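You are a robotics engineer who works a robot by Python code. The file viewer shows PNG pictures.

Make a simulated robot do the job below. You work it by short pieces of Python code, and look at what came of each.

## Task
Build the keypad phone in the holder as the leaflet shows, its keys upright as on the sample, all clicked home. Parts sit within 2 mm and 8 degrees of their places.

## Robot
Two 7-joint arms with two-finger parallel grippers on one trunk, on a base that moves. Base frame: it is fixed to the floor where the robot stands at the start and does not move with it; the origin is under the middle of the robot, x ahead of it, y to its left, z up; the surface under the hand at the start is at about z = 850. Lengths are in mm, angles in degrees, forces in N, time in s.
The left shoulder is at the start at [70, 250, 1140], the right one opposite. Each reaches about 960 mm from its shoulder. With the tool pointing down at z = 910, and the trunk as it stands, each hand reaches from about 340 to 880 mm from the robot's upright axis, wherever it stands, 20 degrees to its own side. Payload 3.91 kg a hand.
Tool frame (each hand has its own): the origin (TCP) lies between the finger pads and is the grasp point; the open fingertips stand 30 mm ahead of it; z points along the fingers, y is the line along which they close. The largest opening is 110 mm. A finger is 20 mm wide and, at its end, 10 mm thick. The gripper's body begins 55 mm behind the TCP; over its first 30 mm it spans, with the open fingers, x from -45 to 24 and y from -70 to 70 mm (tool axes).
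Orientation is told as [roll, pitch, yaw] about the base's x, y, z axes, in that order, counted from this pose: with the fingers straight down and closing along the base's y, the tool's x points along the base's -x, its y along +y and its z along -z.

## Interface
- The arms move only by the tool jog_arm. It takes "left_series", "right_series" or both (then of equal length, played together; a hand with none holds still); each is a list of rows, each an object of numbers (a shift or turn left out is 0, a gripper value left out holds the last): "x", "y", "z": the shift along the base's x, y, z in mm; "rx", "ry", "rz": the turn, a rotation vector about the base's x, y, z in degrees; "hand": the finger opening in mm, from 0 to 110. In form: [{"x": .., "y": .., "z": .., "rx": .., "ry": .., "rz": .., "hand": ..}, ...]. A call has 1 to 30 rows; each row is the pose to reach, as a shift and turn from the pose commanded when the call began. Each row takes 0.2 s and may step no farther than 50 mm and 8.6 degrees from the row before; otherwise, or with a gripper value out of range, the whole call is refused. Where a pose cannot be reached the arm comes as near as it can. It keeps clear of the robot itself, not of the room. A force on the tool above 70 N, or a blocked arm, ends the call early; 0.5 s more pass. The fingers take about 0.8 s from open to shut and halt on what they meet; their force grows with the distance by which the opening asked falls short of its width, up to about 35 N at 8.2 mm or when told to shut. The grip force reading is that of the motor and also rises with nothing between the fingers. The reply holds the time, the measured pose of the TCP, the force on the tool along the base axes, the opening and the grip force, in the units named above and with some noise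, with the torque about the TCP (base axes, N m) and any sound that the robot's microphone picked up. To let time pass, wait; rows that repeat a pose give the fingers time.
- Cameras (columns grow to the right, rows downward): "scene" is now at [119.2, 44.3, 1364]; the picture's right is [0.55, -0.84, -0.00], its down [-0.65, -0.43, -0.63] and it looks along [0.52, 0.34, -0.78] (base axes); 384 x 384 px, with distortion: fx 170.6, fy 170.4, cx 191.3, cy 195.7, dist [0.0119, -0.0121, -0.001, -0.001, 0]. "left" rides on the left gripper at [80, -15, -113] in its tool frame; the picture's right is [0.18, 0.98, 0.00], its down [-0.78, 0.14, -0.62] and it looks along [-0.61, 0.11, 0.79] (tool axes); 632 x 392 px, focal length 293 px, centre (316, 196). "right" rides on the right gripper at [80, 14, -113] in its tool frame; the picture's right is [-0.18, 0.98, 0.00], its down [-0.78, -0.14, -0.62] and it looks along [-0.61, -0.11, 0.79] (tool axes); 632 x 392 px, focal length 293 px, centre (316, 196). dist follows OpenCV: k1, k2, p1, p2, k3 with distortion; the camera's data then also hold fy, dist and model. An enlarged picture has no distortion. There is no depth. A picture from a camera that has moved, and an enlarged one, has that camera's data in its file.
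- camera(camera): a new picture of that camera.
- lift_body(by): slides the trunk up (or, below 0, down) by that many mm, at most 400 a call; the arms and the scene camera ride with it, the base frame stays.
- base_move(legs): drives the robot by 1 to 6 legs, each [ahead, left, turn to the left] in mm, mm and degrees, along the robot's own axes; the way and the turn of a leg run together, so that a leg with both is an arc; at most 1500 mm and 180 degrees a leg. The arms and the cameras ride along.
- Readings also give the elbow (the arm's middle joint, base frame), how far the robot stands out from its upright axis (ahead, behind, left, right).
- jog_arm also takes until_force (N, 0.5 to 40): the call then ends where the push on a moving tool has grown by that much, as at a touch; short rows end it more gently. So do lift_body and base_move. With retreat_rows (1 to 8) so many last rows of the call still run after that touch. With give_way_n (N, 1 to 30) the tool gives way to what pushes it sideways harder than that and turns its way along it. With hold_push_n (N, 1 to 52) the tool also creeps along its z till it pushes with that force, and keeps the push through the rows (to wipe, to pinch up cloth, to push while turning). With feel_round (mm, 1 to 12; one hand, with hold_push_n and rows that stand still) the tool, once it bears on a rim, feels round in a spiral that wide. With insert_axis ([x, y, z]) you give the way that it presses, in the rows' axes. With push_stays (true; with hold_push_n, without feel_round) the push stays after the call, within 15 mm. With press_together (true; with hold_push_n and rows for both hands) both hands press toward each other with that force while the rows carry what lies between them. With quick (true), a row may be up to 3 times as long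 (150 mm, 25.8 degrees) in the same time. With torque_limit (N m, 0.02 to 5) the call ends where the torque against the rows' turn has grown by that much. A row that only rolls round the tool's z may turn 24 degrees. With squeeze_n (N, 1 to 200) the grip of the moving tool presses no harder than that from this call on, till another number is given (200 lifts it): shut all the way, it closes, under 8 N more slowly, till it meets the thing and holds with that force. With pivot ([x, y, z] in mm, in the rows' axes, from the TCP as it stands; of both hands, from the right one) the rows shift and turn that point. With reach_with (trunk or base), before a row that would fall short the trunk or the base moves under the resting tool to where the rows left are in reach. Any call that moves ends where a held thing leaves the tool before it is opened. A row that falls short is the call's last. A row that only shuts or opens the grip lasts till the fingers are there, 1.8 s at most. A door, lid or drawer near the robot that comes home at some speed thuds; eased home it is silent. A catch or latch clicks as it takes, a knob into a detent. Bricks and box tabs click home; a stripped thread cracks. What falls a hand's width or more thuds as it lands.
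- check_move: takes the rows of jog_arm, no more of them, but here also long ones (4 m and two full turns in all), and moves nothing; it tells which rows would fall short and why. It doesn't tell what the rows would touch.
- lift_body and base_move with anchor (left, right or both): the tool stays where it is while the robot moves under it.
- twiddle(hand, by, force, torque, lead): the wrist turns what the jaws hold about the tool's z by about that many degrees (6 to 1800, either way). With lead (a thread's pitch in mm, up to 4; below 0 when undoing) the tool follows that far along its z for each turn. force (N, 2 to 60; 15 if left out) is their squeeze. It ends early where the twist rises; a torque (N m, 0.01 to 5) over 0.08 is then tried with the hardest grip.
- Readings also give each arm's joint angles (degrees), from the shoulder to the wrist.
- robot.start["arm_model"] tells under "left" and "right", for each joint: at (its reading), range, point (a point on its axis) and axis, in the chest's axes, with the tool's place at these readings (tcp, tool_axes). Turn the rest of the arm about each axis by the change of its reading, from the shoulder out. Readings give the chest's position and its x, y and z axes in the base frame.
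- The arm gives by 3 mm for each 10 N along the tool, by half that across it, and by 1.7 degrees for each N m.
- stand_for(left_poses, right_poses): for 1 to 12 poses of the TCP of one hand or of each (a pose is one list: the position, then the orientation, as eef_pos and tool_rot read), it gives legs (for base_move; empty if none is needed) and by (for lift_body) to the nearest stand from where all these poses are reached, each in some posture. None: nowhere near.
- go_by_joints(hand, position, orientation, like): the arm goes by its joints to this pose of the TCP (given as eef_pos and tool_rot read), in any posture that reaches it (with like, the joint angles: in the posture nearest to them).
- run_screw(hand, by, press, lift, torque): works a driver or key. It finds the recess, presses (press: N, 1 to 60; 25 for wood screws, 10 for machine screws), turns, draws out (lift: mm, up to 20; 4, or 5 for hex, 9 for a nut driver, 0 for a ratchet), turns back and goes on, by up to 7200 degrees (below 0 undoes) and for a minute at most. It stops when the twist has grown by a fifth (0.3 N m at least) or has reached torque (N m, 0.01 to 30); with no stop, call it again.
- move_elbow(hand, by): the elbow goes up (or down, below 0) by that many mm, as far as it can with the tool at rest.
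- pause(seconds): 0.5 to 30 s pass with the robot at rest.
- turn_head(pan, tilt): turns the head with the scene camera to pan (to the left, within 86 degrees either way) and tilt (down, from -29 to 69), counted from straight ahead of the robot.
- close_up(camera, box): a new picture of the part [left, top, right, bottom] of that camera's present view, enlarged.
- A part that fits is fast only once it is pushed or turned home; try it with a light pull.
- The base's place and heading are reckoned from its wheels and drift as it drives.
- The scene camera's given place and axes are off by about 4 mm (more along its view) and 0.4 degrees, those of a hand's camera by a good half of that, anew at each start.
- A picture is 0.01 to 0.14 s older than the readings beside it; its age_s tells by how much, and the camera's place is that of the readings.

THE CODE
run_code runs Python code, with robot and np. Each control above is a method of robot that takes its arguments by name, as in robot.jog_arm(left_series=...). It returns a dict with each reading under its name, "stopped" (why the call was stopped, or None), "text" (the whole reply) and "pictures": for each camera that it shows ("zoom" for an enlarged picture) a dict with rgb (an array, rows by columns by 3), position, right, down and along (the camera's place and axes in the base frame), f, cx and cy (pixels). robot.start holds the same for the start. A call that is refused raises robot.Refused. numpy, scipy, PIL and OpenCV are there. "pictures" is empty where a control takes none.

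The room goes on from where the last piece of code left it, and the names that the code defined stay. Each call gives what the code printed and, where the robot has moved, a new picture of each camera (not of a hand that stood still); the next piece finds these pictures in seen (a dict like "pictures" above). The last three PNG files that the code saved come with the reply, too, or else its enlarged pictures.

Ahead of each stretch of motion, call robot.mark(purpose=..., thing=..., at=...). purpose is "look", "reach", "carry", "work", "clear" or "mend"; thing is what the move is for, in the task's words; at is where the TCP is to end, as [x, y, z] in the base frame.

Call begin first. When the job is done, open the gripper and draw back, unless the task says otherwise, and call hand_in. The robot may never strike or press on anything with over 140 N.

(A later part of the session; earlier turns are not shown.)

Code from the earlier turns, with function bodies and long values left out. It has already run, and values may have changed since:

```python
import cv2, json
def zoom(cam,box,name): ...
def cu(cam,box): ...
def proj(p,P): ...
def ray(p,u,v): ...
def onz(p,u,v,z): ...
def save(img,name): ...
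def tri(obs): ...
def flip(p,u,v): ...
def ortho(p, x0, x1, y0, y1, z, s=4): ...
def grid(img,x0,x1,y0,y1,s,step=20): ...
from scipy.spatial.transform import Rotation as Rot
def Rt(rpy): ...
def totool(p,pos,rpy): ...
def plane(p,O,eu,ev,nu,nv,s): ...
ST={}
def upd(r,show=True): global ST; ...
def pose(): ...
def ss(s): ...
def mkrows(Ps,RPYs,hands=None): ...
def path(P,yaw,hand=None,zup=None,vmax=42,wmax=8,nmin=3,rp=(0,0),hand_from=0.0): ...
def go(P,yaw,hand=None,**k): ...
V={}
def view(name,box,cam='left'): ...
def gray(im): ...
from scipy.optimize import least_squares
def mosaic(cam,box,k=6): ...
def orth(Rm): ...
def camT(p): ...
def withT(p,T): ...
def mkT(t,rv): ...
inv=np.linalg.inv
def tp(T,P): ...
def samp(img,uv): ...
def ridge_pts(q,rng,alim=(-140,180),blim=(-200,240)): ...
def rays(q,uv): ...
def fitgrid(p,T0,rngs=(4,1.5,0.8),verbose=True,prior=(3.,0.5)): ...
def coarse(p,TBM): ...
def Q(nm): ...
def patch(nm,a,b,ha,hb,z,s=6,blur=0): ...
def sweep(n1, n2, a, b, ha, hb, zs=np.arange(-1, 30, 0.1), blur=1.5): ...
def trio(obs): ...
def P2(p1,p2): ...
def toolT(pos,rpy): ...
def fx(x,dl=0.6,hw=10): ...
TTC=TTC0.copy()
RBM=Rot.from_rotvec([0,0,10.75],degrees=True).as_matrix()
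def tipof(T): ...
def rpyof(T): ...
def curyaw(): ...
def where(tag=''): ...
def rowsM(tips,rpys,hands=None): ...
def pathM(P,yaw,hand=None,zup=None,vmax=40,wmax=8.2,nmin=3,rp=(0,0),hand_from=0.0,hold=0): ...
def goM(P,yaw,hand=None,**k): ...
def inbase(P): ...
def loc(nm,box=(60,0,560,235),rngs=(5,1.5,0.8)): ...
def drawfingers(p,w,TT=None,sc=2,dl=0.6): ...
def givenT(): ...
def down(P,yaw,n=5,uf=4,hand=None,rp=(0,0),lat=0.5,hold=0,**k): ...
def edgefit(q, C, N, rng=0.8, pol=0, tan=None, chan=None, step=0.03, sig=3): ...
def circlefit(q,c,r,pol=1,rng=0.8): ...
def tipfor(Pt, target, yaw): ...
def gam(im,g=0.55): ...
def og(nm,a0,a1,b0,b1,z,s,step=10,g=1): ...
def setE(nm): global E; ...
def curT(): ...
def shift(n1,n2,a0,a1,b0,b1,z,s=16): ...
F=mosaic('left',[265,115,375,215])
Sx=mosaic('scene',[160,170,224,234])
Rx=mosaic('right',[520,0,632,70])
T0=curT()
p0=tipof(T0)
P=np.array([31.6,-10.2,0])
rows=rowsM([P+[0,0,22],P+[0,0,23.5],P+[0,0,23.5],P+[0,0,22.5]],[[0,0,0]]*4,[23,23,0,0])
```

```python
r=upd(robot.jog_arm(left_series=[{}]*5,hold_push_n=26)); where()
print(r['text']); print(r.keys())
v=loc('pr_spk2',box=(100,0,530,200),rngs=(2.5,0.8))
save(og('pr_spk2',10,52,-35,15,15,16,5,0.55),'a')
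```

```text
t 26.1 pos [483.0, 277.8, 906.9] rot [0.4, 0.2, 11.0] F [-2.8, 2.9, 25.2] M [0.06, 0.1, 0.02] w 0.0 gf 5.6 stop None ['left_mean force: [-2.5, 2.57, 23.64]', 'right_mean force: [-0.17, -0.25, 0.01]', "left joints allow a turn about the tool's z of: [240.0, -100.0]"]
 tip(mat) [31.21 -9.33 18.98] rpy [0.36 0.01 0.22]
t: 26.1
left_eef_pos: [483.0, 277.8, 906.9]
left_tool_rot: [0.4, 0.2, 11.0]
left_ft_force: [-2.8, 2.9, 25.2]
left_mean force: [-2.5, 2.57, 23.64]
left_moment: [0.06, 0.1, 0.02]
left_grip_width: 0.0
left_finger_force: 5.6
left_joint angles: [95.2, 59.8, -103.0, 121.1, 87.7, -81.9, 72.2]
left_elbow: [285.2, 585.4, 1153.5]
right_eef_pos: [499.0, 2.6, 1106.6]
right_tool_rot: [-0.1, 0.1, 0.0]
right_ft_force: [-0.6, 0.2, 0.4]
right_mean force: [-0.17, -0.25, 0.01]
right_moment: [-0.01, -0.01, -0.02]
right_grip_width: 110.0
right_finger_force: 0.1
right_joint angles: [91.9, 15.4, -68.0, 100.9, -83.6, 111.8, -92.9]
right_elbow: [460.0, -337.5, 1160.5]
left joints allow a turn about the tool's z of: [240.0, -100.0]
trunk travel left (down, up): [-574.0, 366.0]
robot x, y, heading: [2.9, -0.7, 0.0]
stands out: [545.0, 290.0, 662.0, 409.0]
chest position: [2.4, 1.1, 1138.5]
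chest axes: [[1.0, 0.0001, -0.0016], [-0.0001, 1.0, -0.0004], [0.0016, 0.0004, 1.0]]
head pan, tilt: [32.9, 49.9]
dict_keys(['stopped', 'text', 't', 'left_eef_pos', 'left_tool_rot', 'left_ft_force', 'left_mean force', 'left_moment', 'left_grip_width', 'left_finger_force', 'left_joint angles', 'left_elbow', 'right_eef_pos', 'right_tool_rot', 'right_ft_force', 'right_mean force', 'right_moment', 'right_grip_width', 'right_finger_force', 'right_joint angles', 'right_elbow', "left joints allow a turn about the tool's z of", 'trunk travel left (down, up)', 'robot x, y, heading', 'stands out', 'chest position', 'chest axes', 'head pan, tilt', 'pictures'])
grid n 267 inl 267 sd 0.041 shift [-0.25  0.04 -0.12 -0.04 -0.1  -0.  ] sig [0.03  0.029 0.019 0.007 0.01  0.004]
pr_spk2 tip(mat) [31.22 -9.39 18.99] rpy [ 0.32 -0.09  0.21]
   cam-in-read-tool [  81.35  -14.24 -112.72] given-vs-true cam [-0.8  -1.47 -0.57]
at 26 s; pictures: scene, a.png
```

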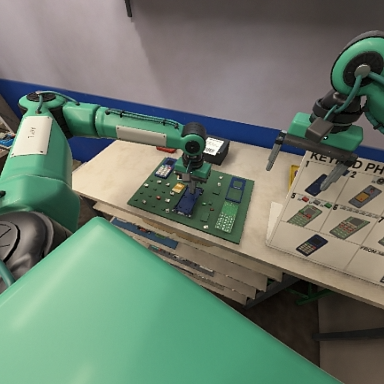

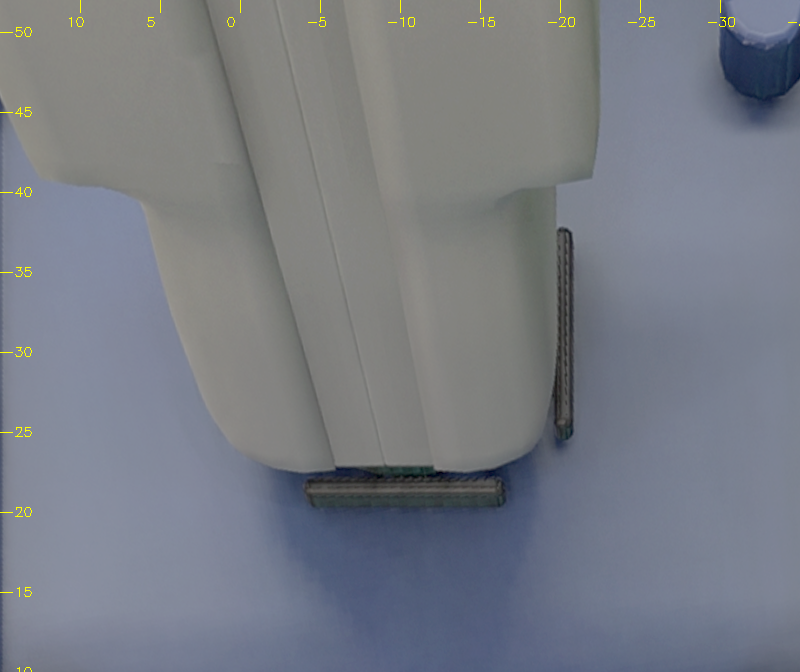

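```python
def rectfit(q,c,yaw,ha,hb,rng=1.0,pol=0,chan=None,sides=(0,1,2,3),fixsize=False,frac=0.75,verbose=False):
    c=np.array(c,float); x=np.array([c[0],c[1],yaw,ha,hb],float)
    for it in range(3):
        th=np.radians(x[2]); ea=np.array([np.cos(th),np.sin(th),0]); eb=np.array([-np.sin(th),np.cos(th),0]); cc=np.array([x[0],x[1],c[2]])
        C=[];N=[];J=[];sd=[]
        for k,(n,t,h,l) in enumerate(((ea,eb,x[3],x[4]),(eb,-ea,x[4],x[3]),(-ea,-eb,x[3],x[4]),(-eb,ea,x[4],x[3]))):
            if k not in sides: continue
            for u in np.linspace(-frac,frac,15):
                C.append(cc+n*h+t*u*l);N.append(n);J.append([n[0],n[1],-u*l*np.pi/180,k%2==0,k%2==1]);sd.append(k)
        C,N,J,sd=np.array(C),np.array(N),np.array(J,float),np.array(sd)
        d,w=edgefit(q,C,N,rng if it==0 else min(rng,0.5),pol,chan=chan)
        pr=np.array([.001,.001,.001,30 if fixsize else .001,30 if fixsize else .001])
        s=least_squares(lambda y:np.r_[J@y-d,pr*y],np.linalg.lstsq(np.vstack([J,np.diag(pr)]),np.r_[d,np.zeros(5)],rcond=None)[0],loss='cauchy',f_scale=0.08); x+=s.x
    if verbose: print([ (k,np.median(s.fun[:-5][sd==k]).round(2),np.median(w[sd==k]).round(0)) for k in sides])
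    return x.round(3),round(float(np.median(np.abs(s.fun[:-5]))),3)
save(np.hstack([og('h_spkseat',-15,95,10,90,5.1,9,5),og('v0',-15,95,10,90,5.1,9,5)]),'a')
save(np.hstack([og('h_spkseat',-15,95,10,90,13,9,5),og('v1',-15,95,10,90,13,9,5)]),'b')
```

```text
at 26 s; pictures: a.png, b.png
```

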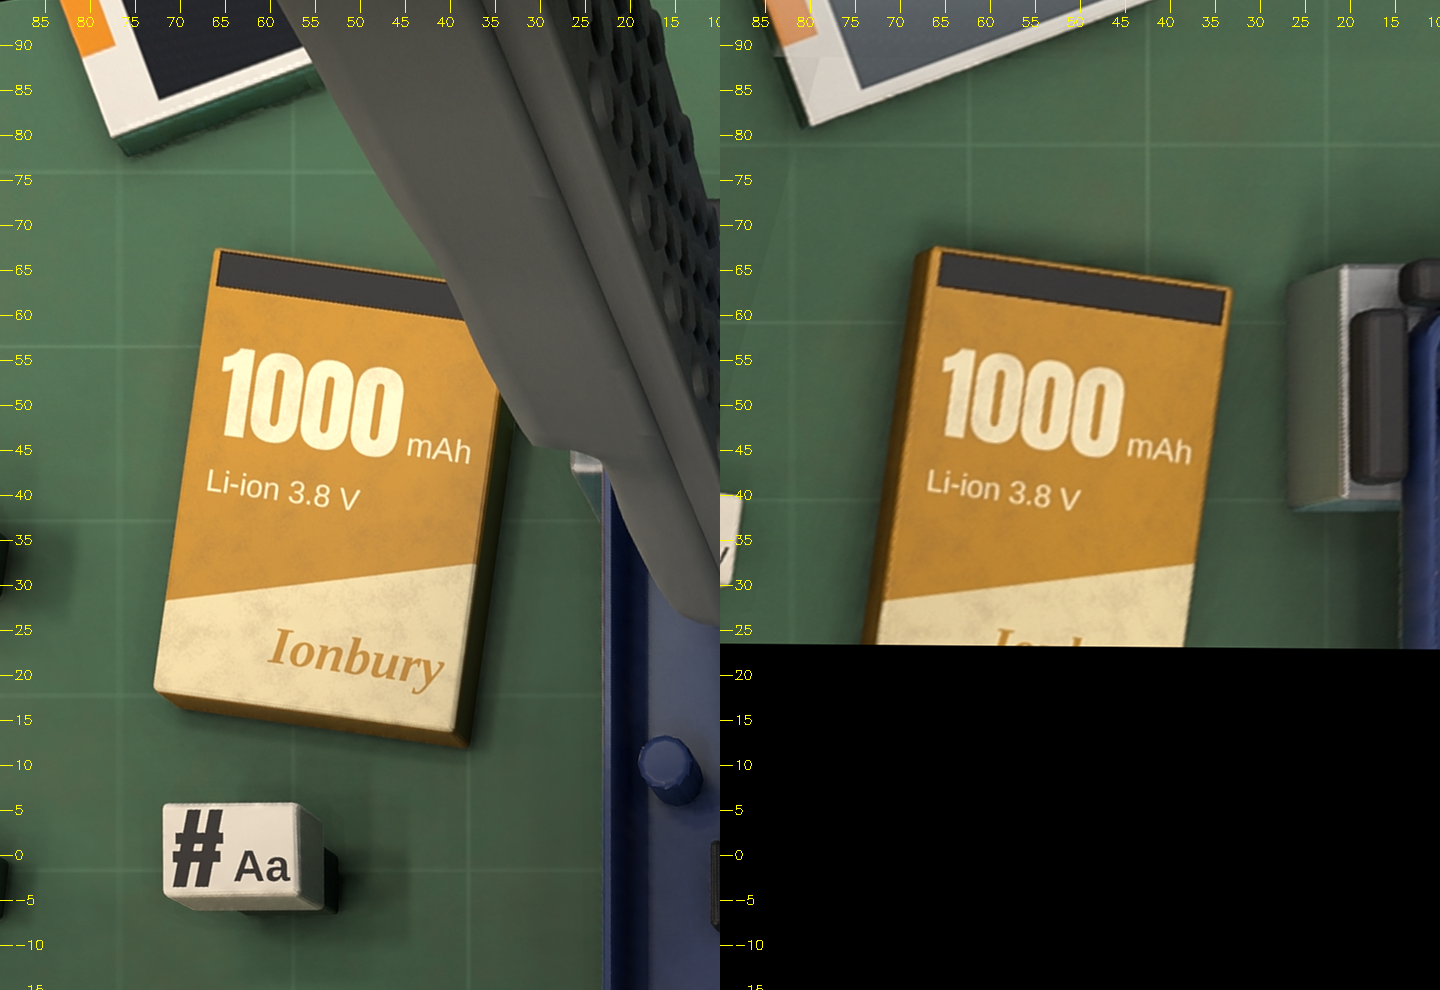

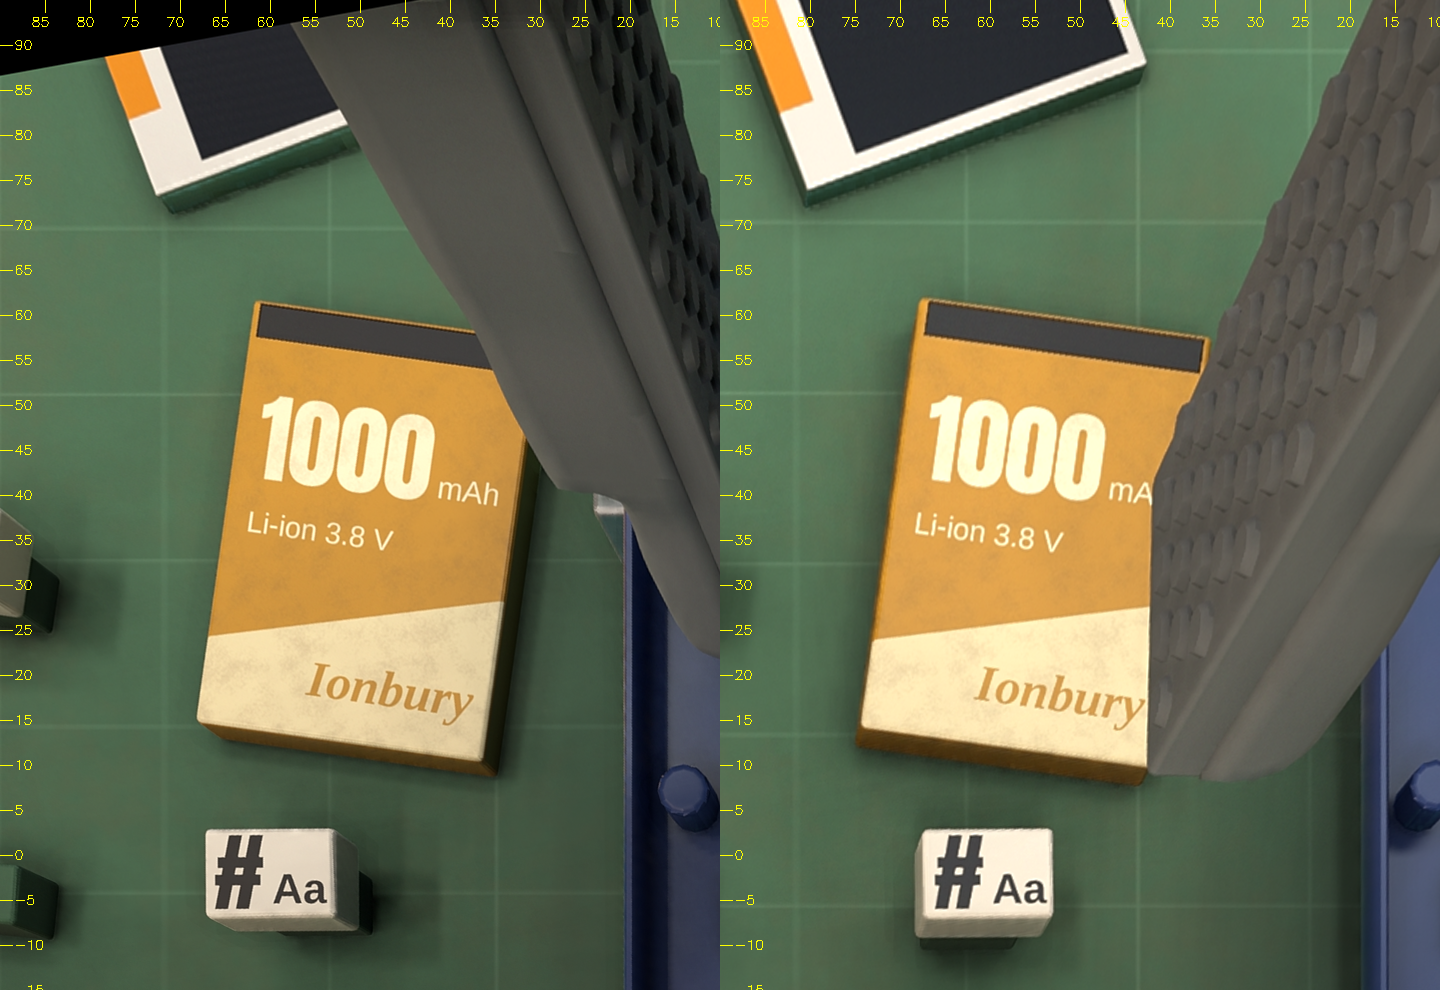

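```python
for n,sd in(('h_spkseat',(0,1,2,3)),('v1',(0,1,2)),('v0',(0,3))): print(n,rectfit(Q(n),[40.5,53,5.1],-7.8,25,17,pol=-1,chan=[1,0,0],sides=sd,fixsize=n!='h_spkseat',verbose=True))
CO=np.zeros(3)
_rowsM=rowsM
def rowsM(tips,rpys,hands=None):
    return _rowsM([np.array(t,float)-CO for t in tips],rpys,hands)
_upd=upd
def upd(r,show=True):
    global CO
    F=np.array(r.get('left_mean force',r['left_ft_force']),float); F1=np.array(r['left_ft_force'],float)
    if abs(F1[2]-F[2])>1.2: F=F1
    CO=np.zeros(3) if F[2]<2.5 else -RBM.T@(F*[0.15,0.15,0.42])
    return _upd(r,show)
upd(ST,False); print(CO)
robot.mark(purpose="reach",thing="battery",at=inbase([29.6,54.5,5]))
goM([29.6,54.5,23],-7.8,hand=39.5,zup=36,nmin=8,hand_from=0.3,hold=1)
v=loc('h_bat')
save(v['rgb'][::-1,::-1][::2,::2],'a')
for z in(17.2,17.5): print(circlefit(Q('h_bat'),[31.5,-10.1,z],6.9))
save(og('h_bat',-15,95,-25,90,5.1,9,5),'b')
```

```text
[(0, np.float64(-0.01), np.float32(278.0)), (1, np.float64(-0.01), np.float32(384.0)), (2, np.float64(-0.01), np.float32(335.0)), (3, np.float64(0.02), np.float32(277.0))]
h_spkseat (array([40.645, 52.994, -7.9  , 24.884, 16.809]), 0.018)
[(0, np.float64(0.07), np.float32(214.0)), (1, np.float64(-0.01), np.float32(264.0)), (2, np.float64(0.08), np.float32(319.0))]
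v1 (array([40.643, 53.004, -7.937, 24.994, 17.   ]), 0.054)
[(0, np.float64(-0.01), np.float32(268.0)), (3, np.float64(0.02), np.float32(203.0))]
v0 (array([40.674, 53.369, -7.875, 25.   , 17.   ]), 0.015)
[  0.33149121  -0.50570602 -10.584     ]
t 28.0 pos [470.8, 340.6, 912.1] rot [0.2, 0.5, 2.7] F [0.0, 0.0, 0.2] M [-0.02, 0.01, 0.0] w 38.9 gf 0.1 stop None ["left joints allow a turn about the tool's z of: [220.0, -110.0]"]
  est tip(mat) [30.82 54.52 24.1 ] rpy [ 0.16  0.21 -8.09]
grid n 377 inl 377 sd 0.039 shift [-0.42  0.61 -0.98 -0.1   0.03  0.06] sig [0.02  0.017 0.013 0.004 0.007 0.002]
h_bat tip(mat) [30.3  54.96 23.05] rpy [ 0.06  0.23 -8.03]
   cam-in-read-tool [  81.41  -13.24 -111.84] given-vs-true cam [ 0.11 -0.96 -0.49]
(array([ 32.18151713, -10.46259422,  17.2       ]), np.float64(6.954679374308008), np.float64(0.015158271614075715))
(array([ 32.02047468, -10.34676058,  17.5       ]), np.float64(6.9407225277149), np.float64(0.014921445666936936))
at 28 s; pictures: scene, left, a.png, b.png
```

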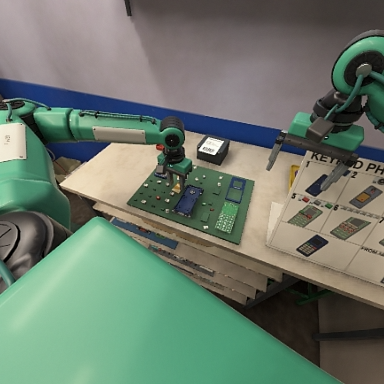

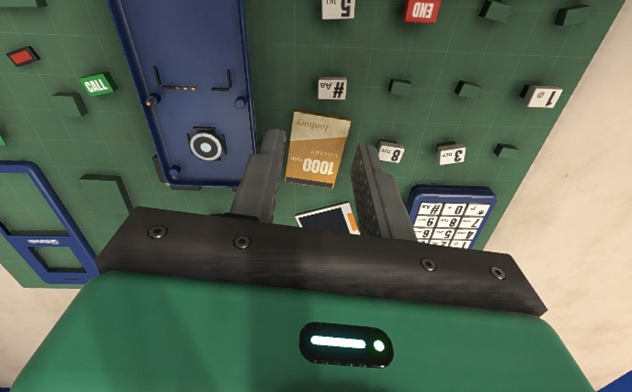

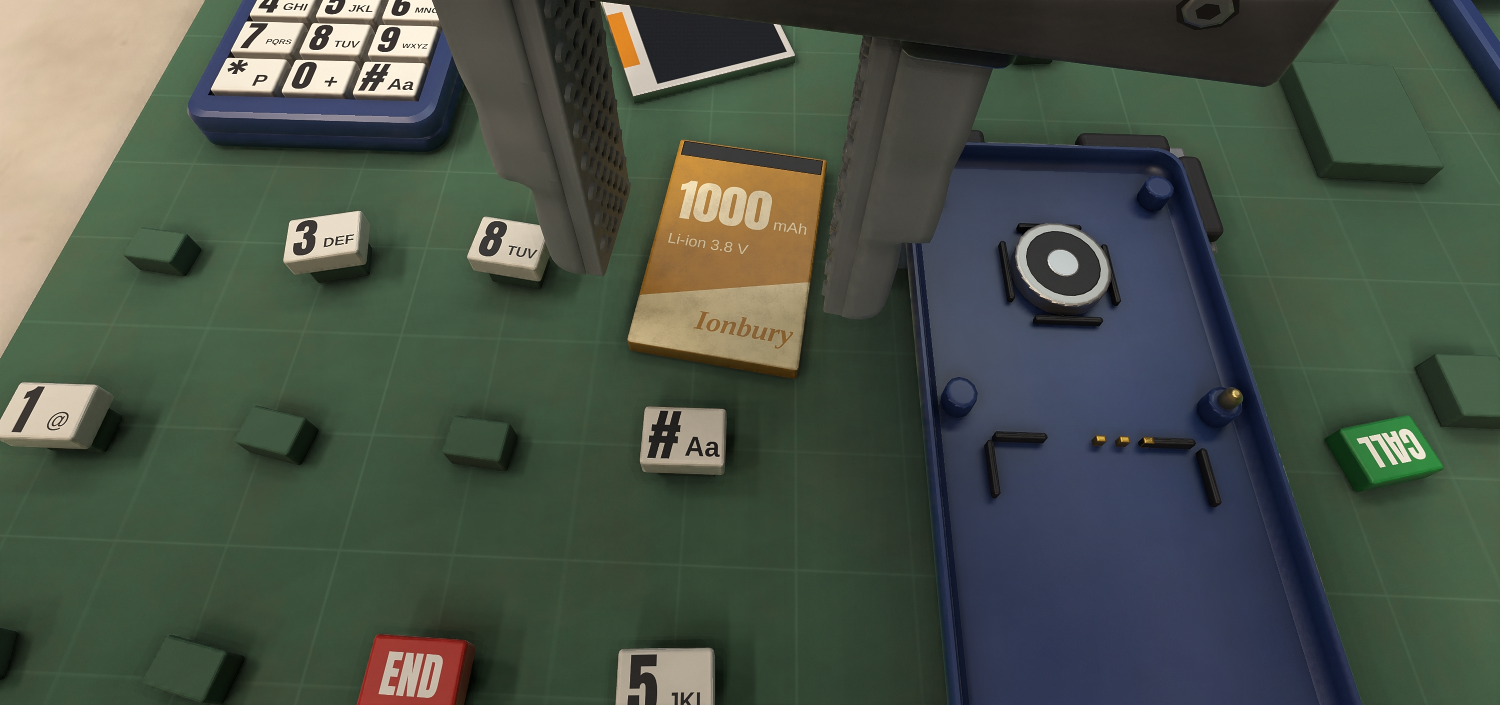

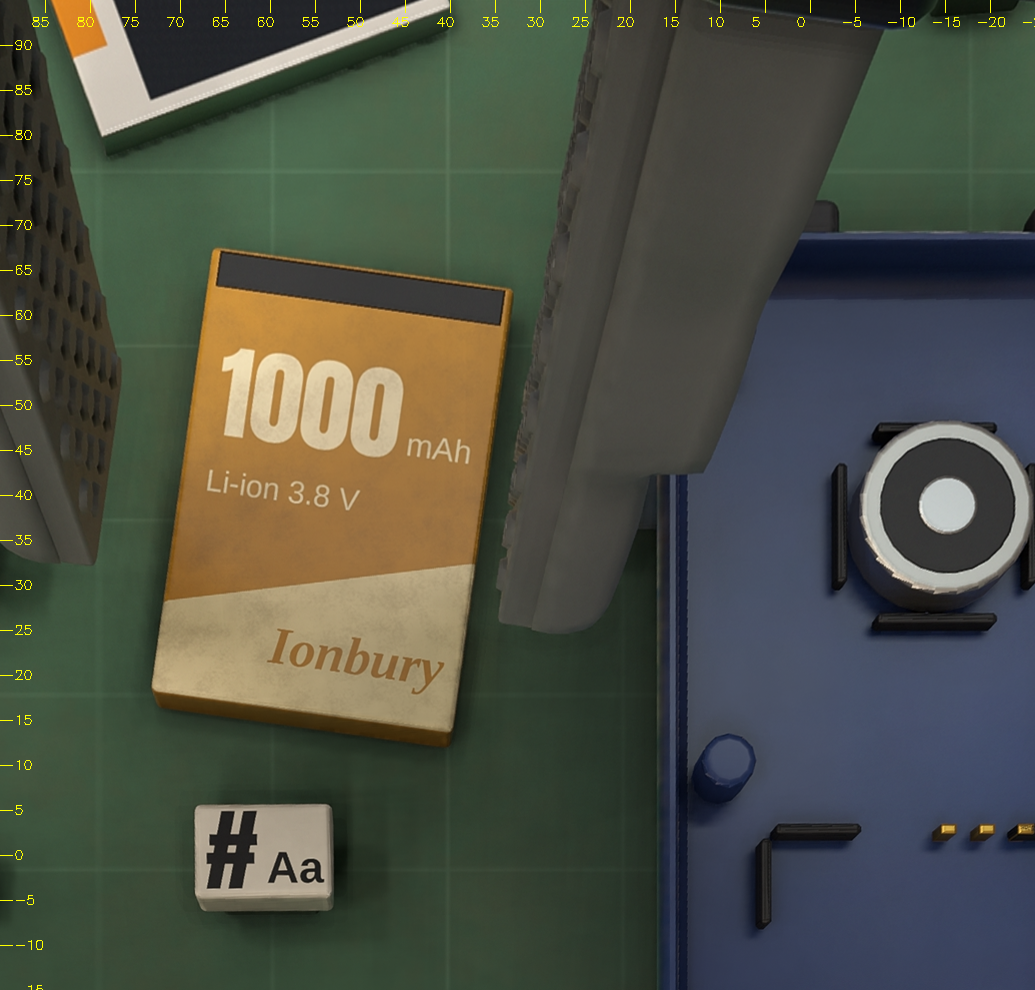

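```python
bat=np.array([40.65,53.0,5.1]); by=-7.9
g=bat+(-11)*np.array([np.cos(np.radians(by)),np.sin(np.radians(by)),0]); g[2]=4.7
down(g,by,n=5,uf=4,lat=0.4,hold=1)
v=loc('g_bat',box=(100,0,530,200),rngs=(2.5,0.8))
save(np.vstack([og(n,-12,12,-44,24,18,20,5,0.55) for n in('pr_spk2','h_bat','g_bat')]),'a')
```

```text
t 29.7 pos [467.4, 340.1, 892.4] rot [0.0, -0.3, 2.7] F [0.5, -0.1, -0.1] M [-0.02, -0.01, 0.02] w 38.9 gf 0.0 stop None ["left joints allow a turn about the tool's z of: [220.0, -110.0]"]
  est tip(mat) [27.35 54.88  3.34] rpy [-0.14 -0.57 -8.02]
grid n 195 inl 195 sd 0.041 shift [ 1.93 -0.11  2.17 -0.    0.13  0.05] sig [0.044 0.025 0.029 0.006 0.017 0.005]
g_bat tip(mat) [28.96 54.84  5.32] rpy [-0.16 -0.45 -7.97]
   cam-in-read-tool [  80.02  -13.32 -113.92] given-vs-true cam [-0.5  -1.11 -0.58]
at 30 s; pictures: scene, left, a.png
```

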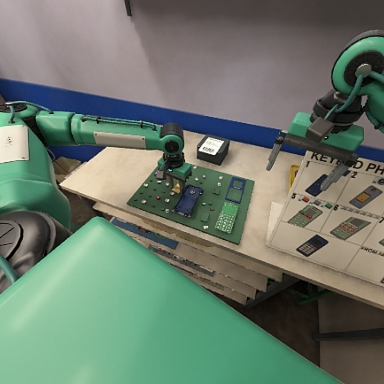

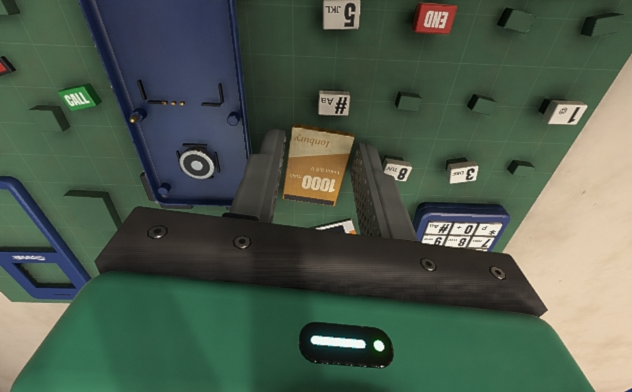

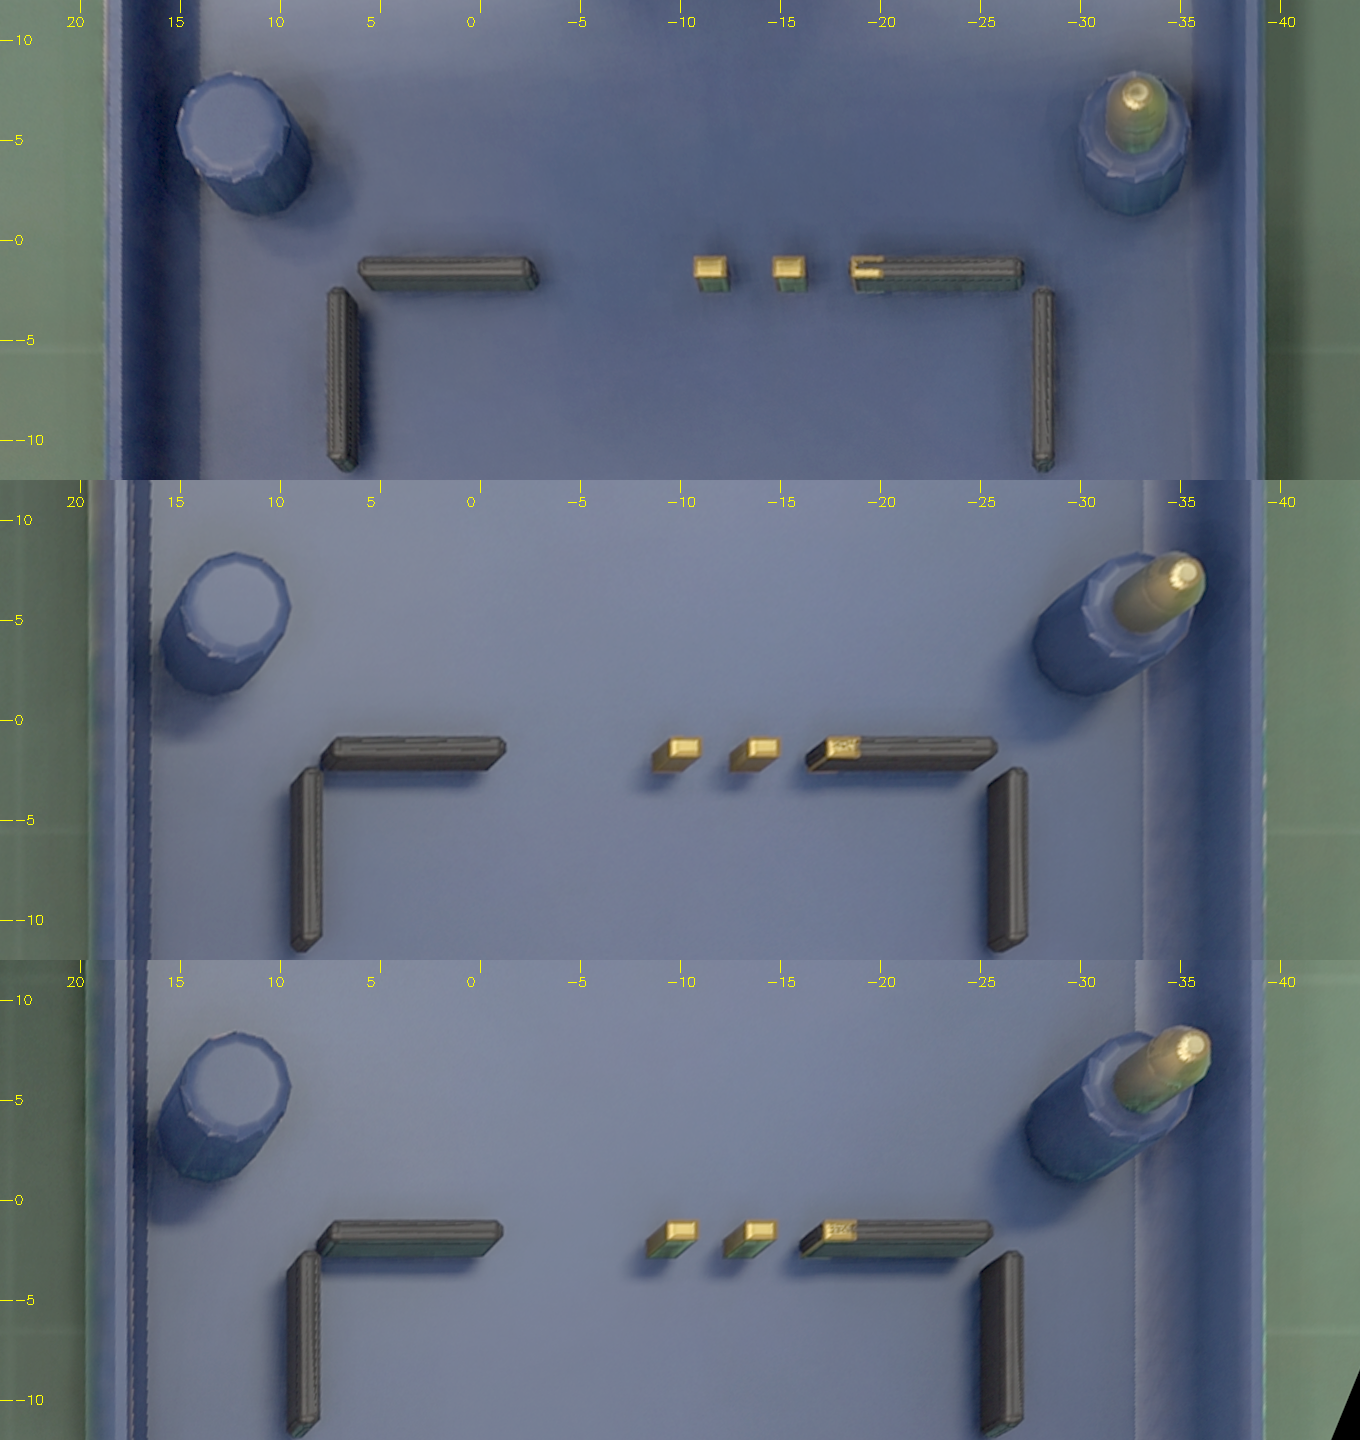

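```python
r=upd(robot.jog_arm(left_series=[{'z':-0.6},{'z':-0.6,'hand':0}],squeeze_n=8)); where()
v=loc('c_bat',box=(100,0,530,220),rngs=(3,0.8))
x,e=rectfit(Q('c_bat'),[40.65,53,5.1],-7.9,24.9,16.85,pol=-1,chan=[1,0,0],sides=(0,1,2),fixsize=True,verbose=True); print(x,e)
F=mosaic('left',[250,105,390,215]); save(drawfingers(F,ST['left_grip_width']),'a')
```

```text
t 30.8 pos [468.0, 340.6, 893.0] rot [-0.3, 0.0, 3.1] F [-0.5, 0.3, -0.7] M [0.01, 0.01, -0.02] w 33.3 gf 9.4 stop None ["left joints allow a turn about the tool's z of: [220.0, -110.0]"]
 tip(mat) [29.46 55.09  5.93] rpy [-0.46 -0.15 -7.57]
grid n 221 inl 221 sd 0.038 shift [-0.54  0.16 -1.89  0.12 -0.13 -0.12] sig [0.029 0.021 0.021 0.005 0.011 0.004]
c_bat tip(mat) [29.27 55.39  4.24] rpy [-0.32 -0.26 -7.69]
   cam-in-read-tool [  80.68  -12.75 -112.73] given-vs-true cam [-0.56 -0.62  0.1 ]
[(0, np.float64(0.02), np.float32(221.0)), (1, np.float64(-0.01), np.float32(226.0)), (2, np.float64(0.02), np.float32(195.0))]
[40.968 53.782 -7.718 24.898 16.85 ] 0.018
at 31 s; pictures: scene, left, a.png
```

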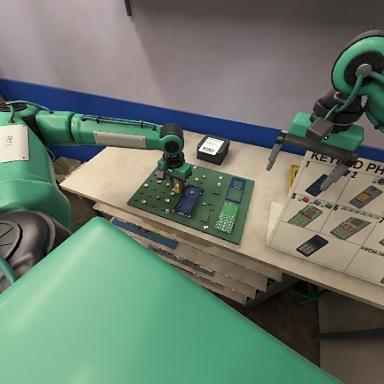

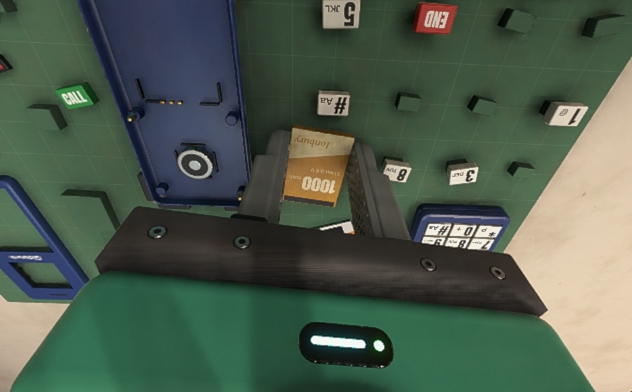

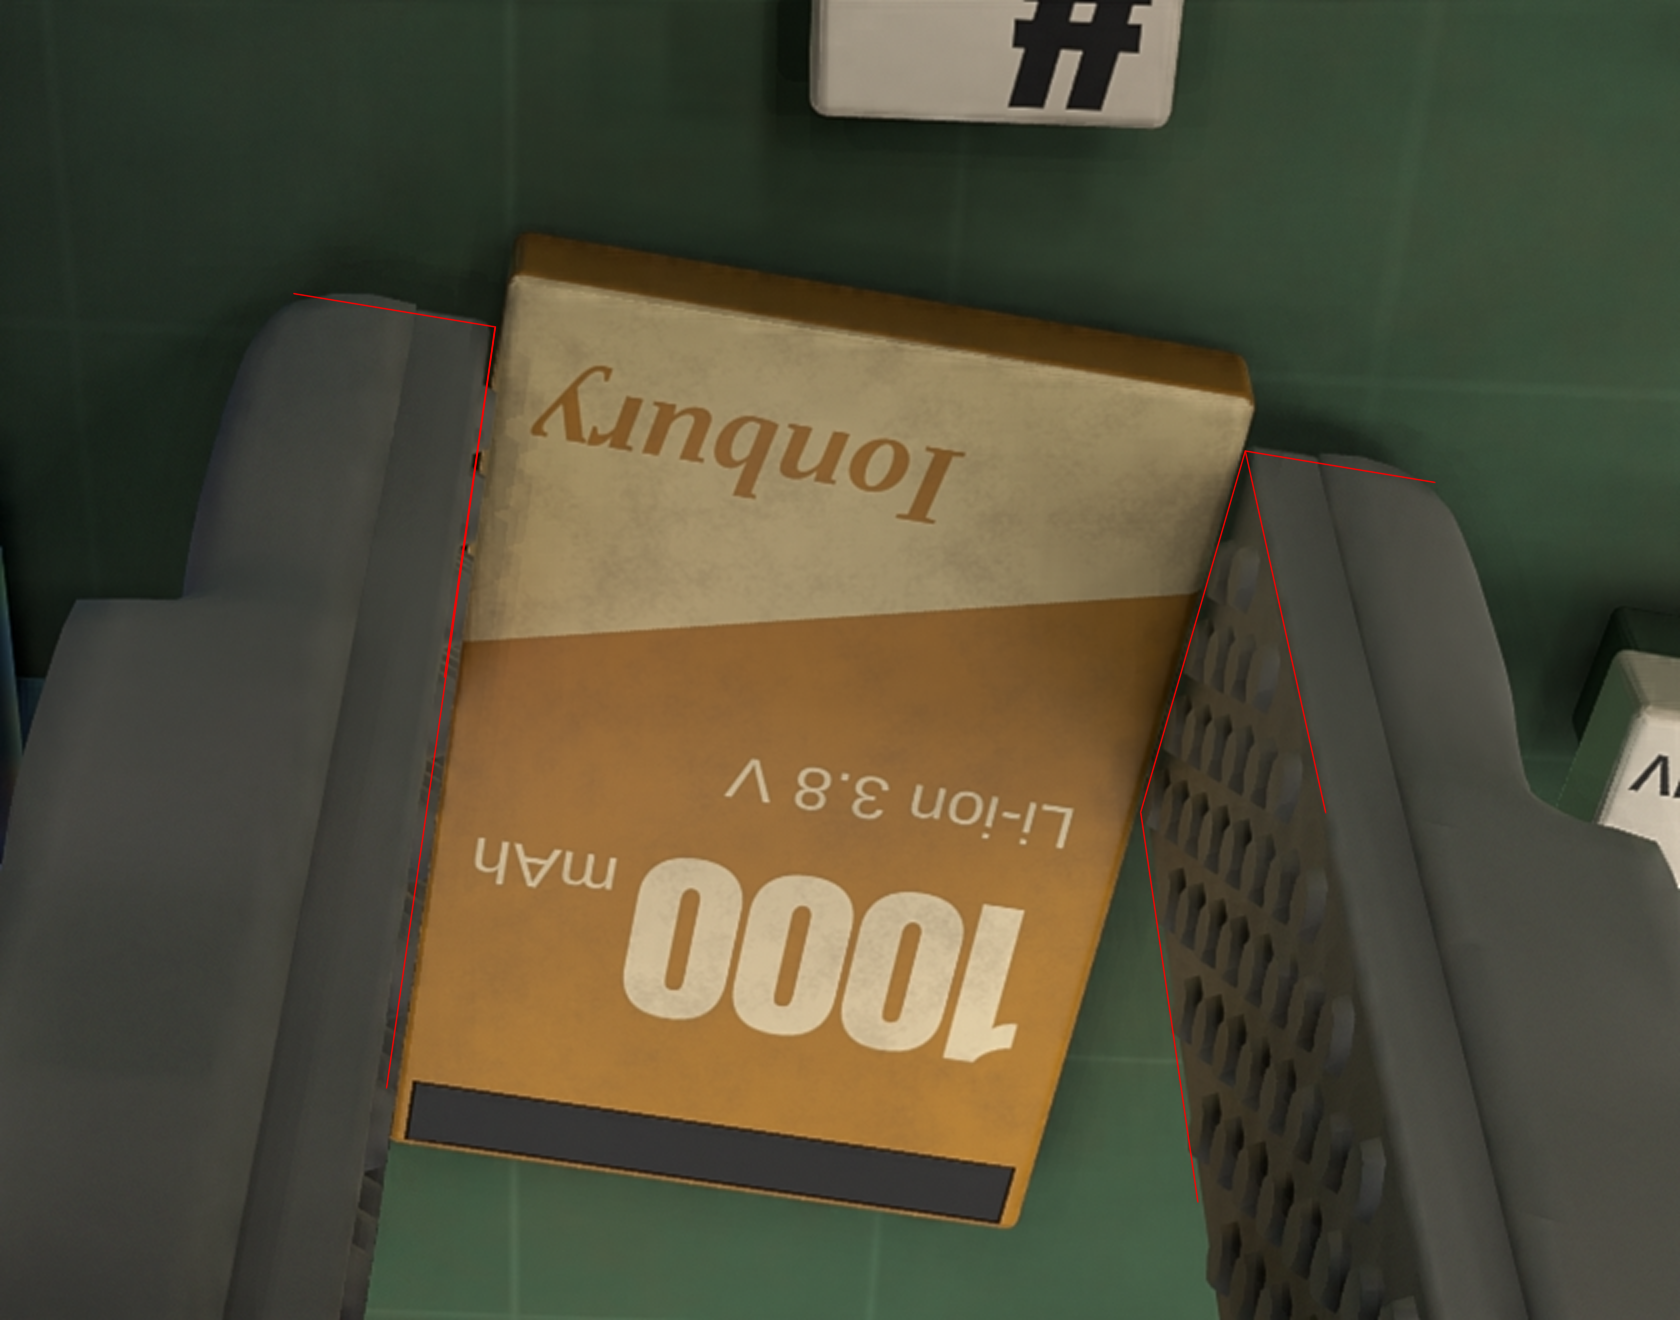

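```python
def partT(a,b,z,yaw): return mkT([a,b,z],[0,0,yaw])
def trueT(nm): return V[nm]['T']@inv(TTC)
TP=inv(trueT('c_bat'))@partT(x[0],x[1],5.1,x[2])
def goal(a,b,z,yaw,TP_=None):
    T=partT(a,b,z,yaw)@inv(TP if TP_ is None else TP_); r=rpyof(T); return tipof(T),r[2],(r[0],r[1])
def partnow():
    T=curT()@TP; e=Rot.from_matrix(T[:3,:3]).as_euler('xyz',degrees=True); print('   part',T[:3,3].round(2),e.round(2)); return T
tg,yw,rp=goal(-26.4,-10.2,23.0,0); print(tg,yw,rp)
robot.mark(purpose="carry",thing="battery",at=inbase(tg-[0,0,4]))
goM(tg,yw,rp=rp,zup=38,nmin=9,hold=2)
v=loc('h_batseat',box=(100,0,530,235)); T=partnow()
print(rectfit(Q(v),T[:3,3],0,24.9,16.85,pol=-1,chan=[1,0,0],sides=(0,1,2,3),verbose=True))
save(np.hstack([og('h_batseat',-75,15,-44,24,15.2,12,5,0.55),og('h_batseat',-75,15,-44,24,T[2,3],12,5,0.55)]),'a')
```

```text
[-38.20622187 -10.18068674  22.14040991] 0.02611916662819864 (np.float64(-0.32326747736459494), np.float64(-0.26311260554259885))
t 33.1 pos [413.7, 263.6, 910.0] rot [0.0, 0.2, 10.9] F [0.6, -0.2, 0.3] M [0.02, -0.01, 0.01] w 33.3 gf 9.7 stop None ['left_mean force: [0.01, -0.14, -0.28]', 'right_mean force: [0.13, 0.24, -0.01]', "left joints allow a turn about the tool's z of: [250.0, -90.0]"]
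  est tip(mat) [-38.65  -9.91  21.  ] rpy [-0.06 -0.06  0.11]
grid n 358 inl 358 sd 0.042 shift [ 0.12 -0.95  0.43  0.03  0.    0.05] sig [0.024 0.02  0.018 0.004 0.009 0.003]
h_batseat tip(mat) [-38.55 -10.73  21.43] rpy [-0.03 -0.05  0.15]
   cam-in-read-tool [  79.11  -14.27 -112.92] given-vs-true cam [ 0.38 -1.2   0.15]
   part [-26.74 -10.72  22.25] [0.29 0.21 0.13]
[(0, np.float64(0.0), np.float32(248.0)), (1, np.float64(0.01), np.float32(176.0)), (2, np.float64(-0.01), np.float32(229.0)), (3, np.float64(-0.01), np.float32(178.0))]
(array([-26.75 , -10.53 ,  -0.134,  24.815,  16.724]), 0.015)
at 33 s; pictures: scene, left, a.png
```

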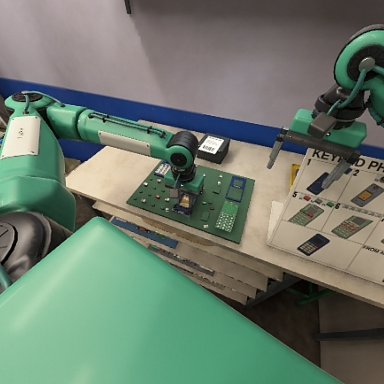

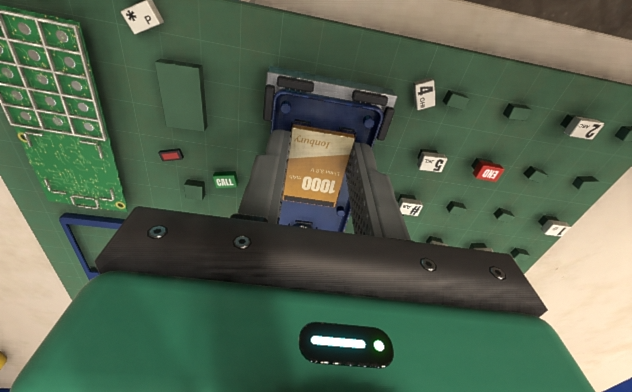

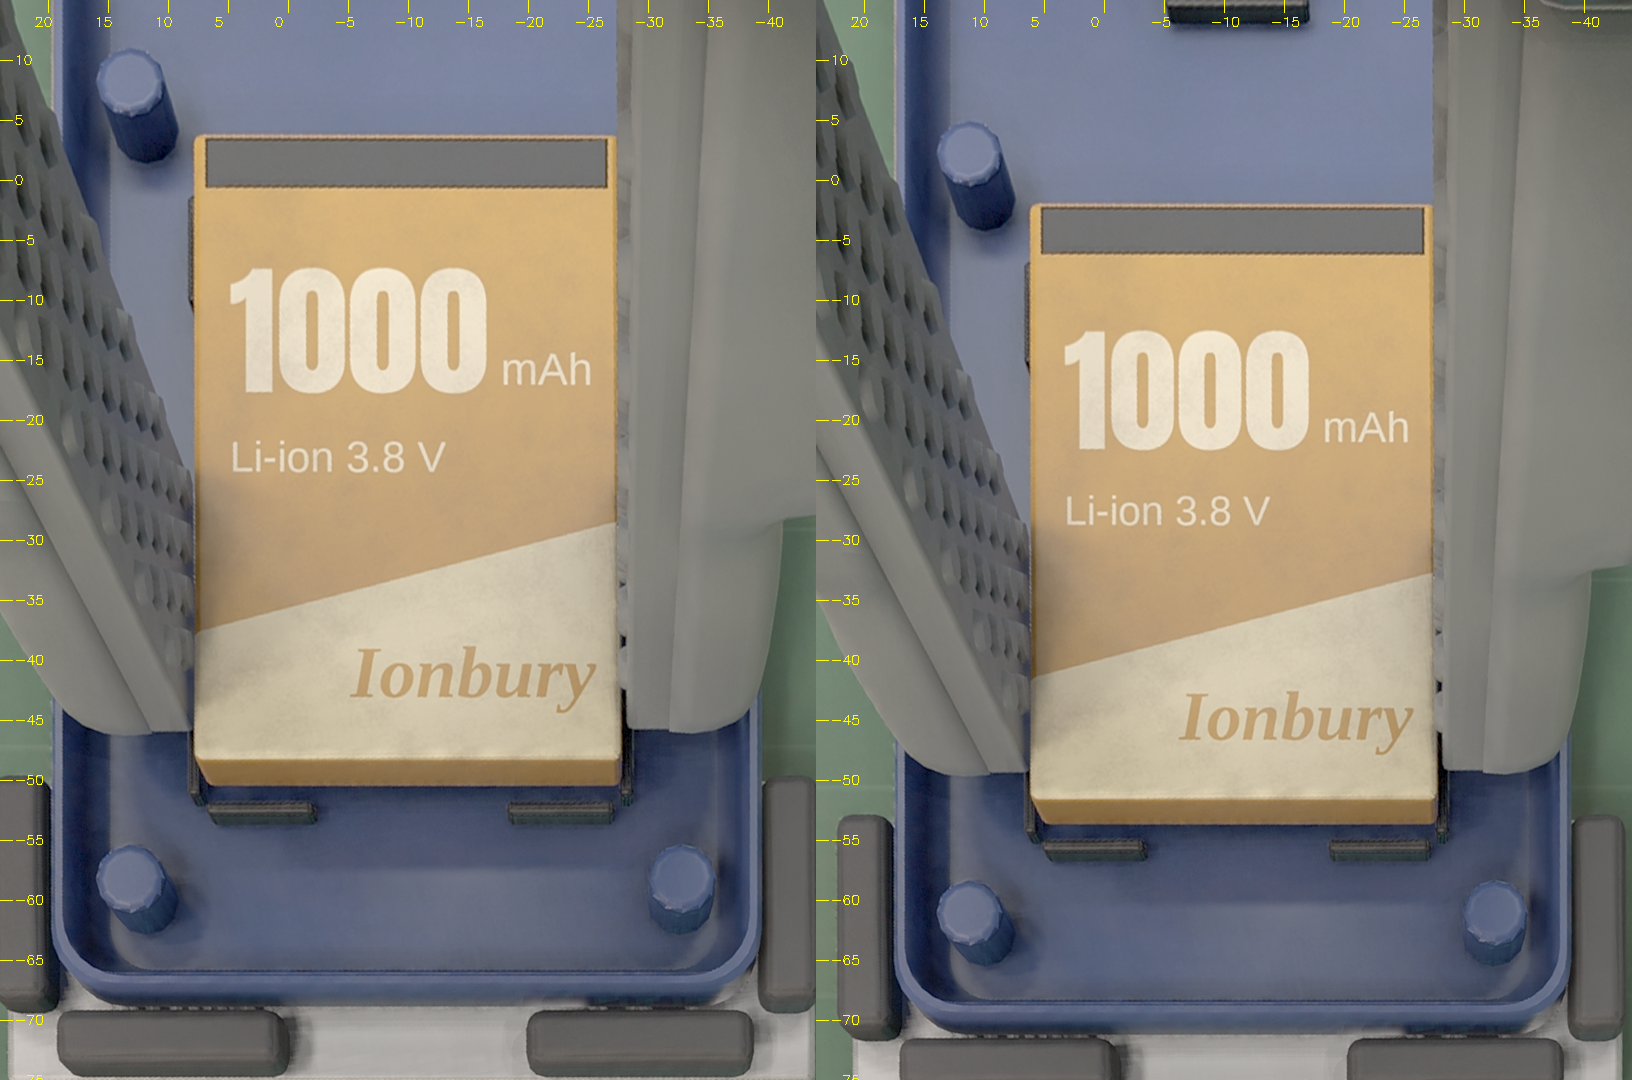

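```python
def inhand(nm,TP_,ha,hb,s=16):
    q=withT(V[nm],inv(TP_)@TTC); return ortho(q,-ha,ha,-hb,hb,0,s)
def slip(n1,n2,TP_,ha,hb,s=16):
    # in-plane motion of the held part between two views (a,b,yaw,scale)
    p1=gray(inhand(n1,TP_,ha,hb,s));p2=gray(inhand(n2,TP_,ha,hb,s))
    f=lambda g:(cv2.GaussianBlur(g,(0,0),2)-cv2.GaussianBlur(g,(0,0),12))
    W=np.eye(2,3,dtype=np.float32)
    try: cc,W=cv2.findTransformECC(f(p1),f(p2),W,cv2.MOTION_AFFINE,(3,60,1e-5),None,1)
    except Exception as e: return None
    c=np.array([hb*s,ha*s]); d=(W[:,:2]@c+W[:,2]-c)/s
    return np.round([-d[1],-d[0],np.degrees(W[0,1]-W[1,0])/2,W[1,1],W[0,0],cc],3)
print(slip('c_bat','h_batseat',TP,22,14))
tg,yw,rp=goal(-26.37,-10.25,17.4,0)
down(tg,yw,rp=rp,n=7,uf=4,lat=0.15)
v=loc('i_bat',box=(100,0,530,235),rngs=(3,0.8)); T=partnow(); print(slip('c_bat','i_bat',TP,22,14))
save(og('i_bat',-75,15,-44,24,15.2,12,5,0.55),'a')
```

```text
[ 0.012 -0.001  0.003  1.     1.     0.995]
t 34.8 pos [414.9, 263.6, 907.0] rot [-0.4, 0.0, 10.5] F [-0.8, 0.3, 1.7] M [0.0, -0.02, 0.03] w 33.3 gf 9.3 stop None ["left joints allow a turn about the tool's z of: [250.0, -90.0]"]
  est tip(mat) [-37.26 -11.16  18.44] rpy [-0.43 -0.25 -0.25]
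grid n 346 inl 346 sd 0.043 shift [-0.49  0.81  0.16 -0.05  0.11 -0.02] sig [0.025 0.021 0.018 0.005 0.009 0.003]
i_bat tip(mat) [-38.02 -10.5   18.43] rpy [-0.48 -0.14 -0.27]
   cam-in-read-tool [  80.59  -13.61 -111.61] given-vs-true cam [-0.58 -1.37 -1.34]
   part [-26.21 -10.58  19.26] [-0.16  0.12 -0.29]
[0.014 0.013 0.009 1.    1.    0.995]
at 35 s; pictures: scene, left, a.png
```

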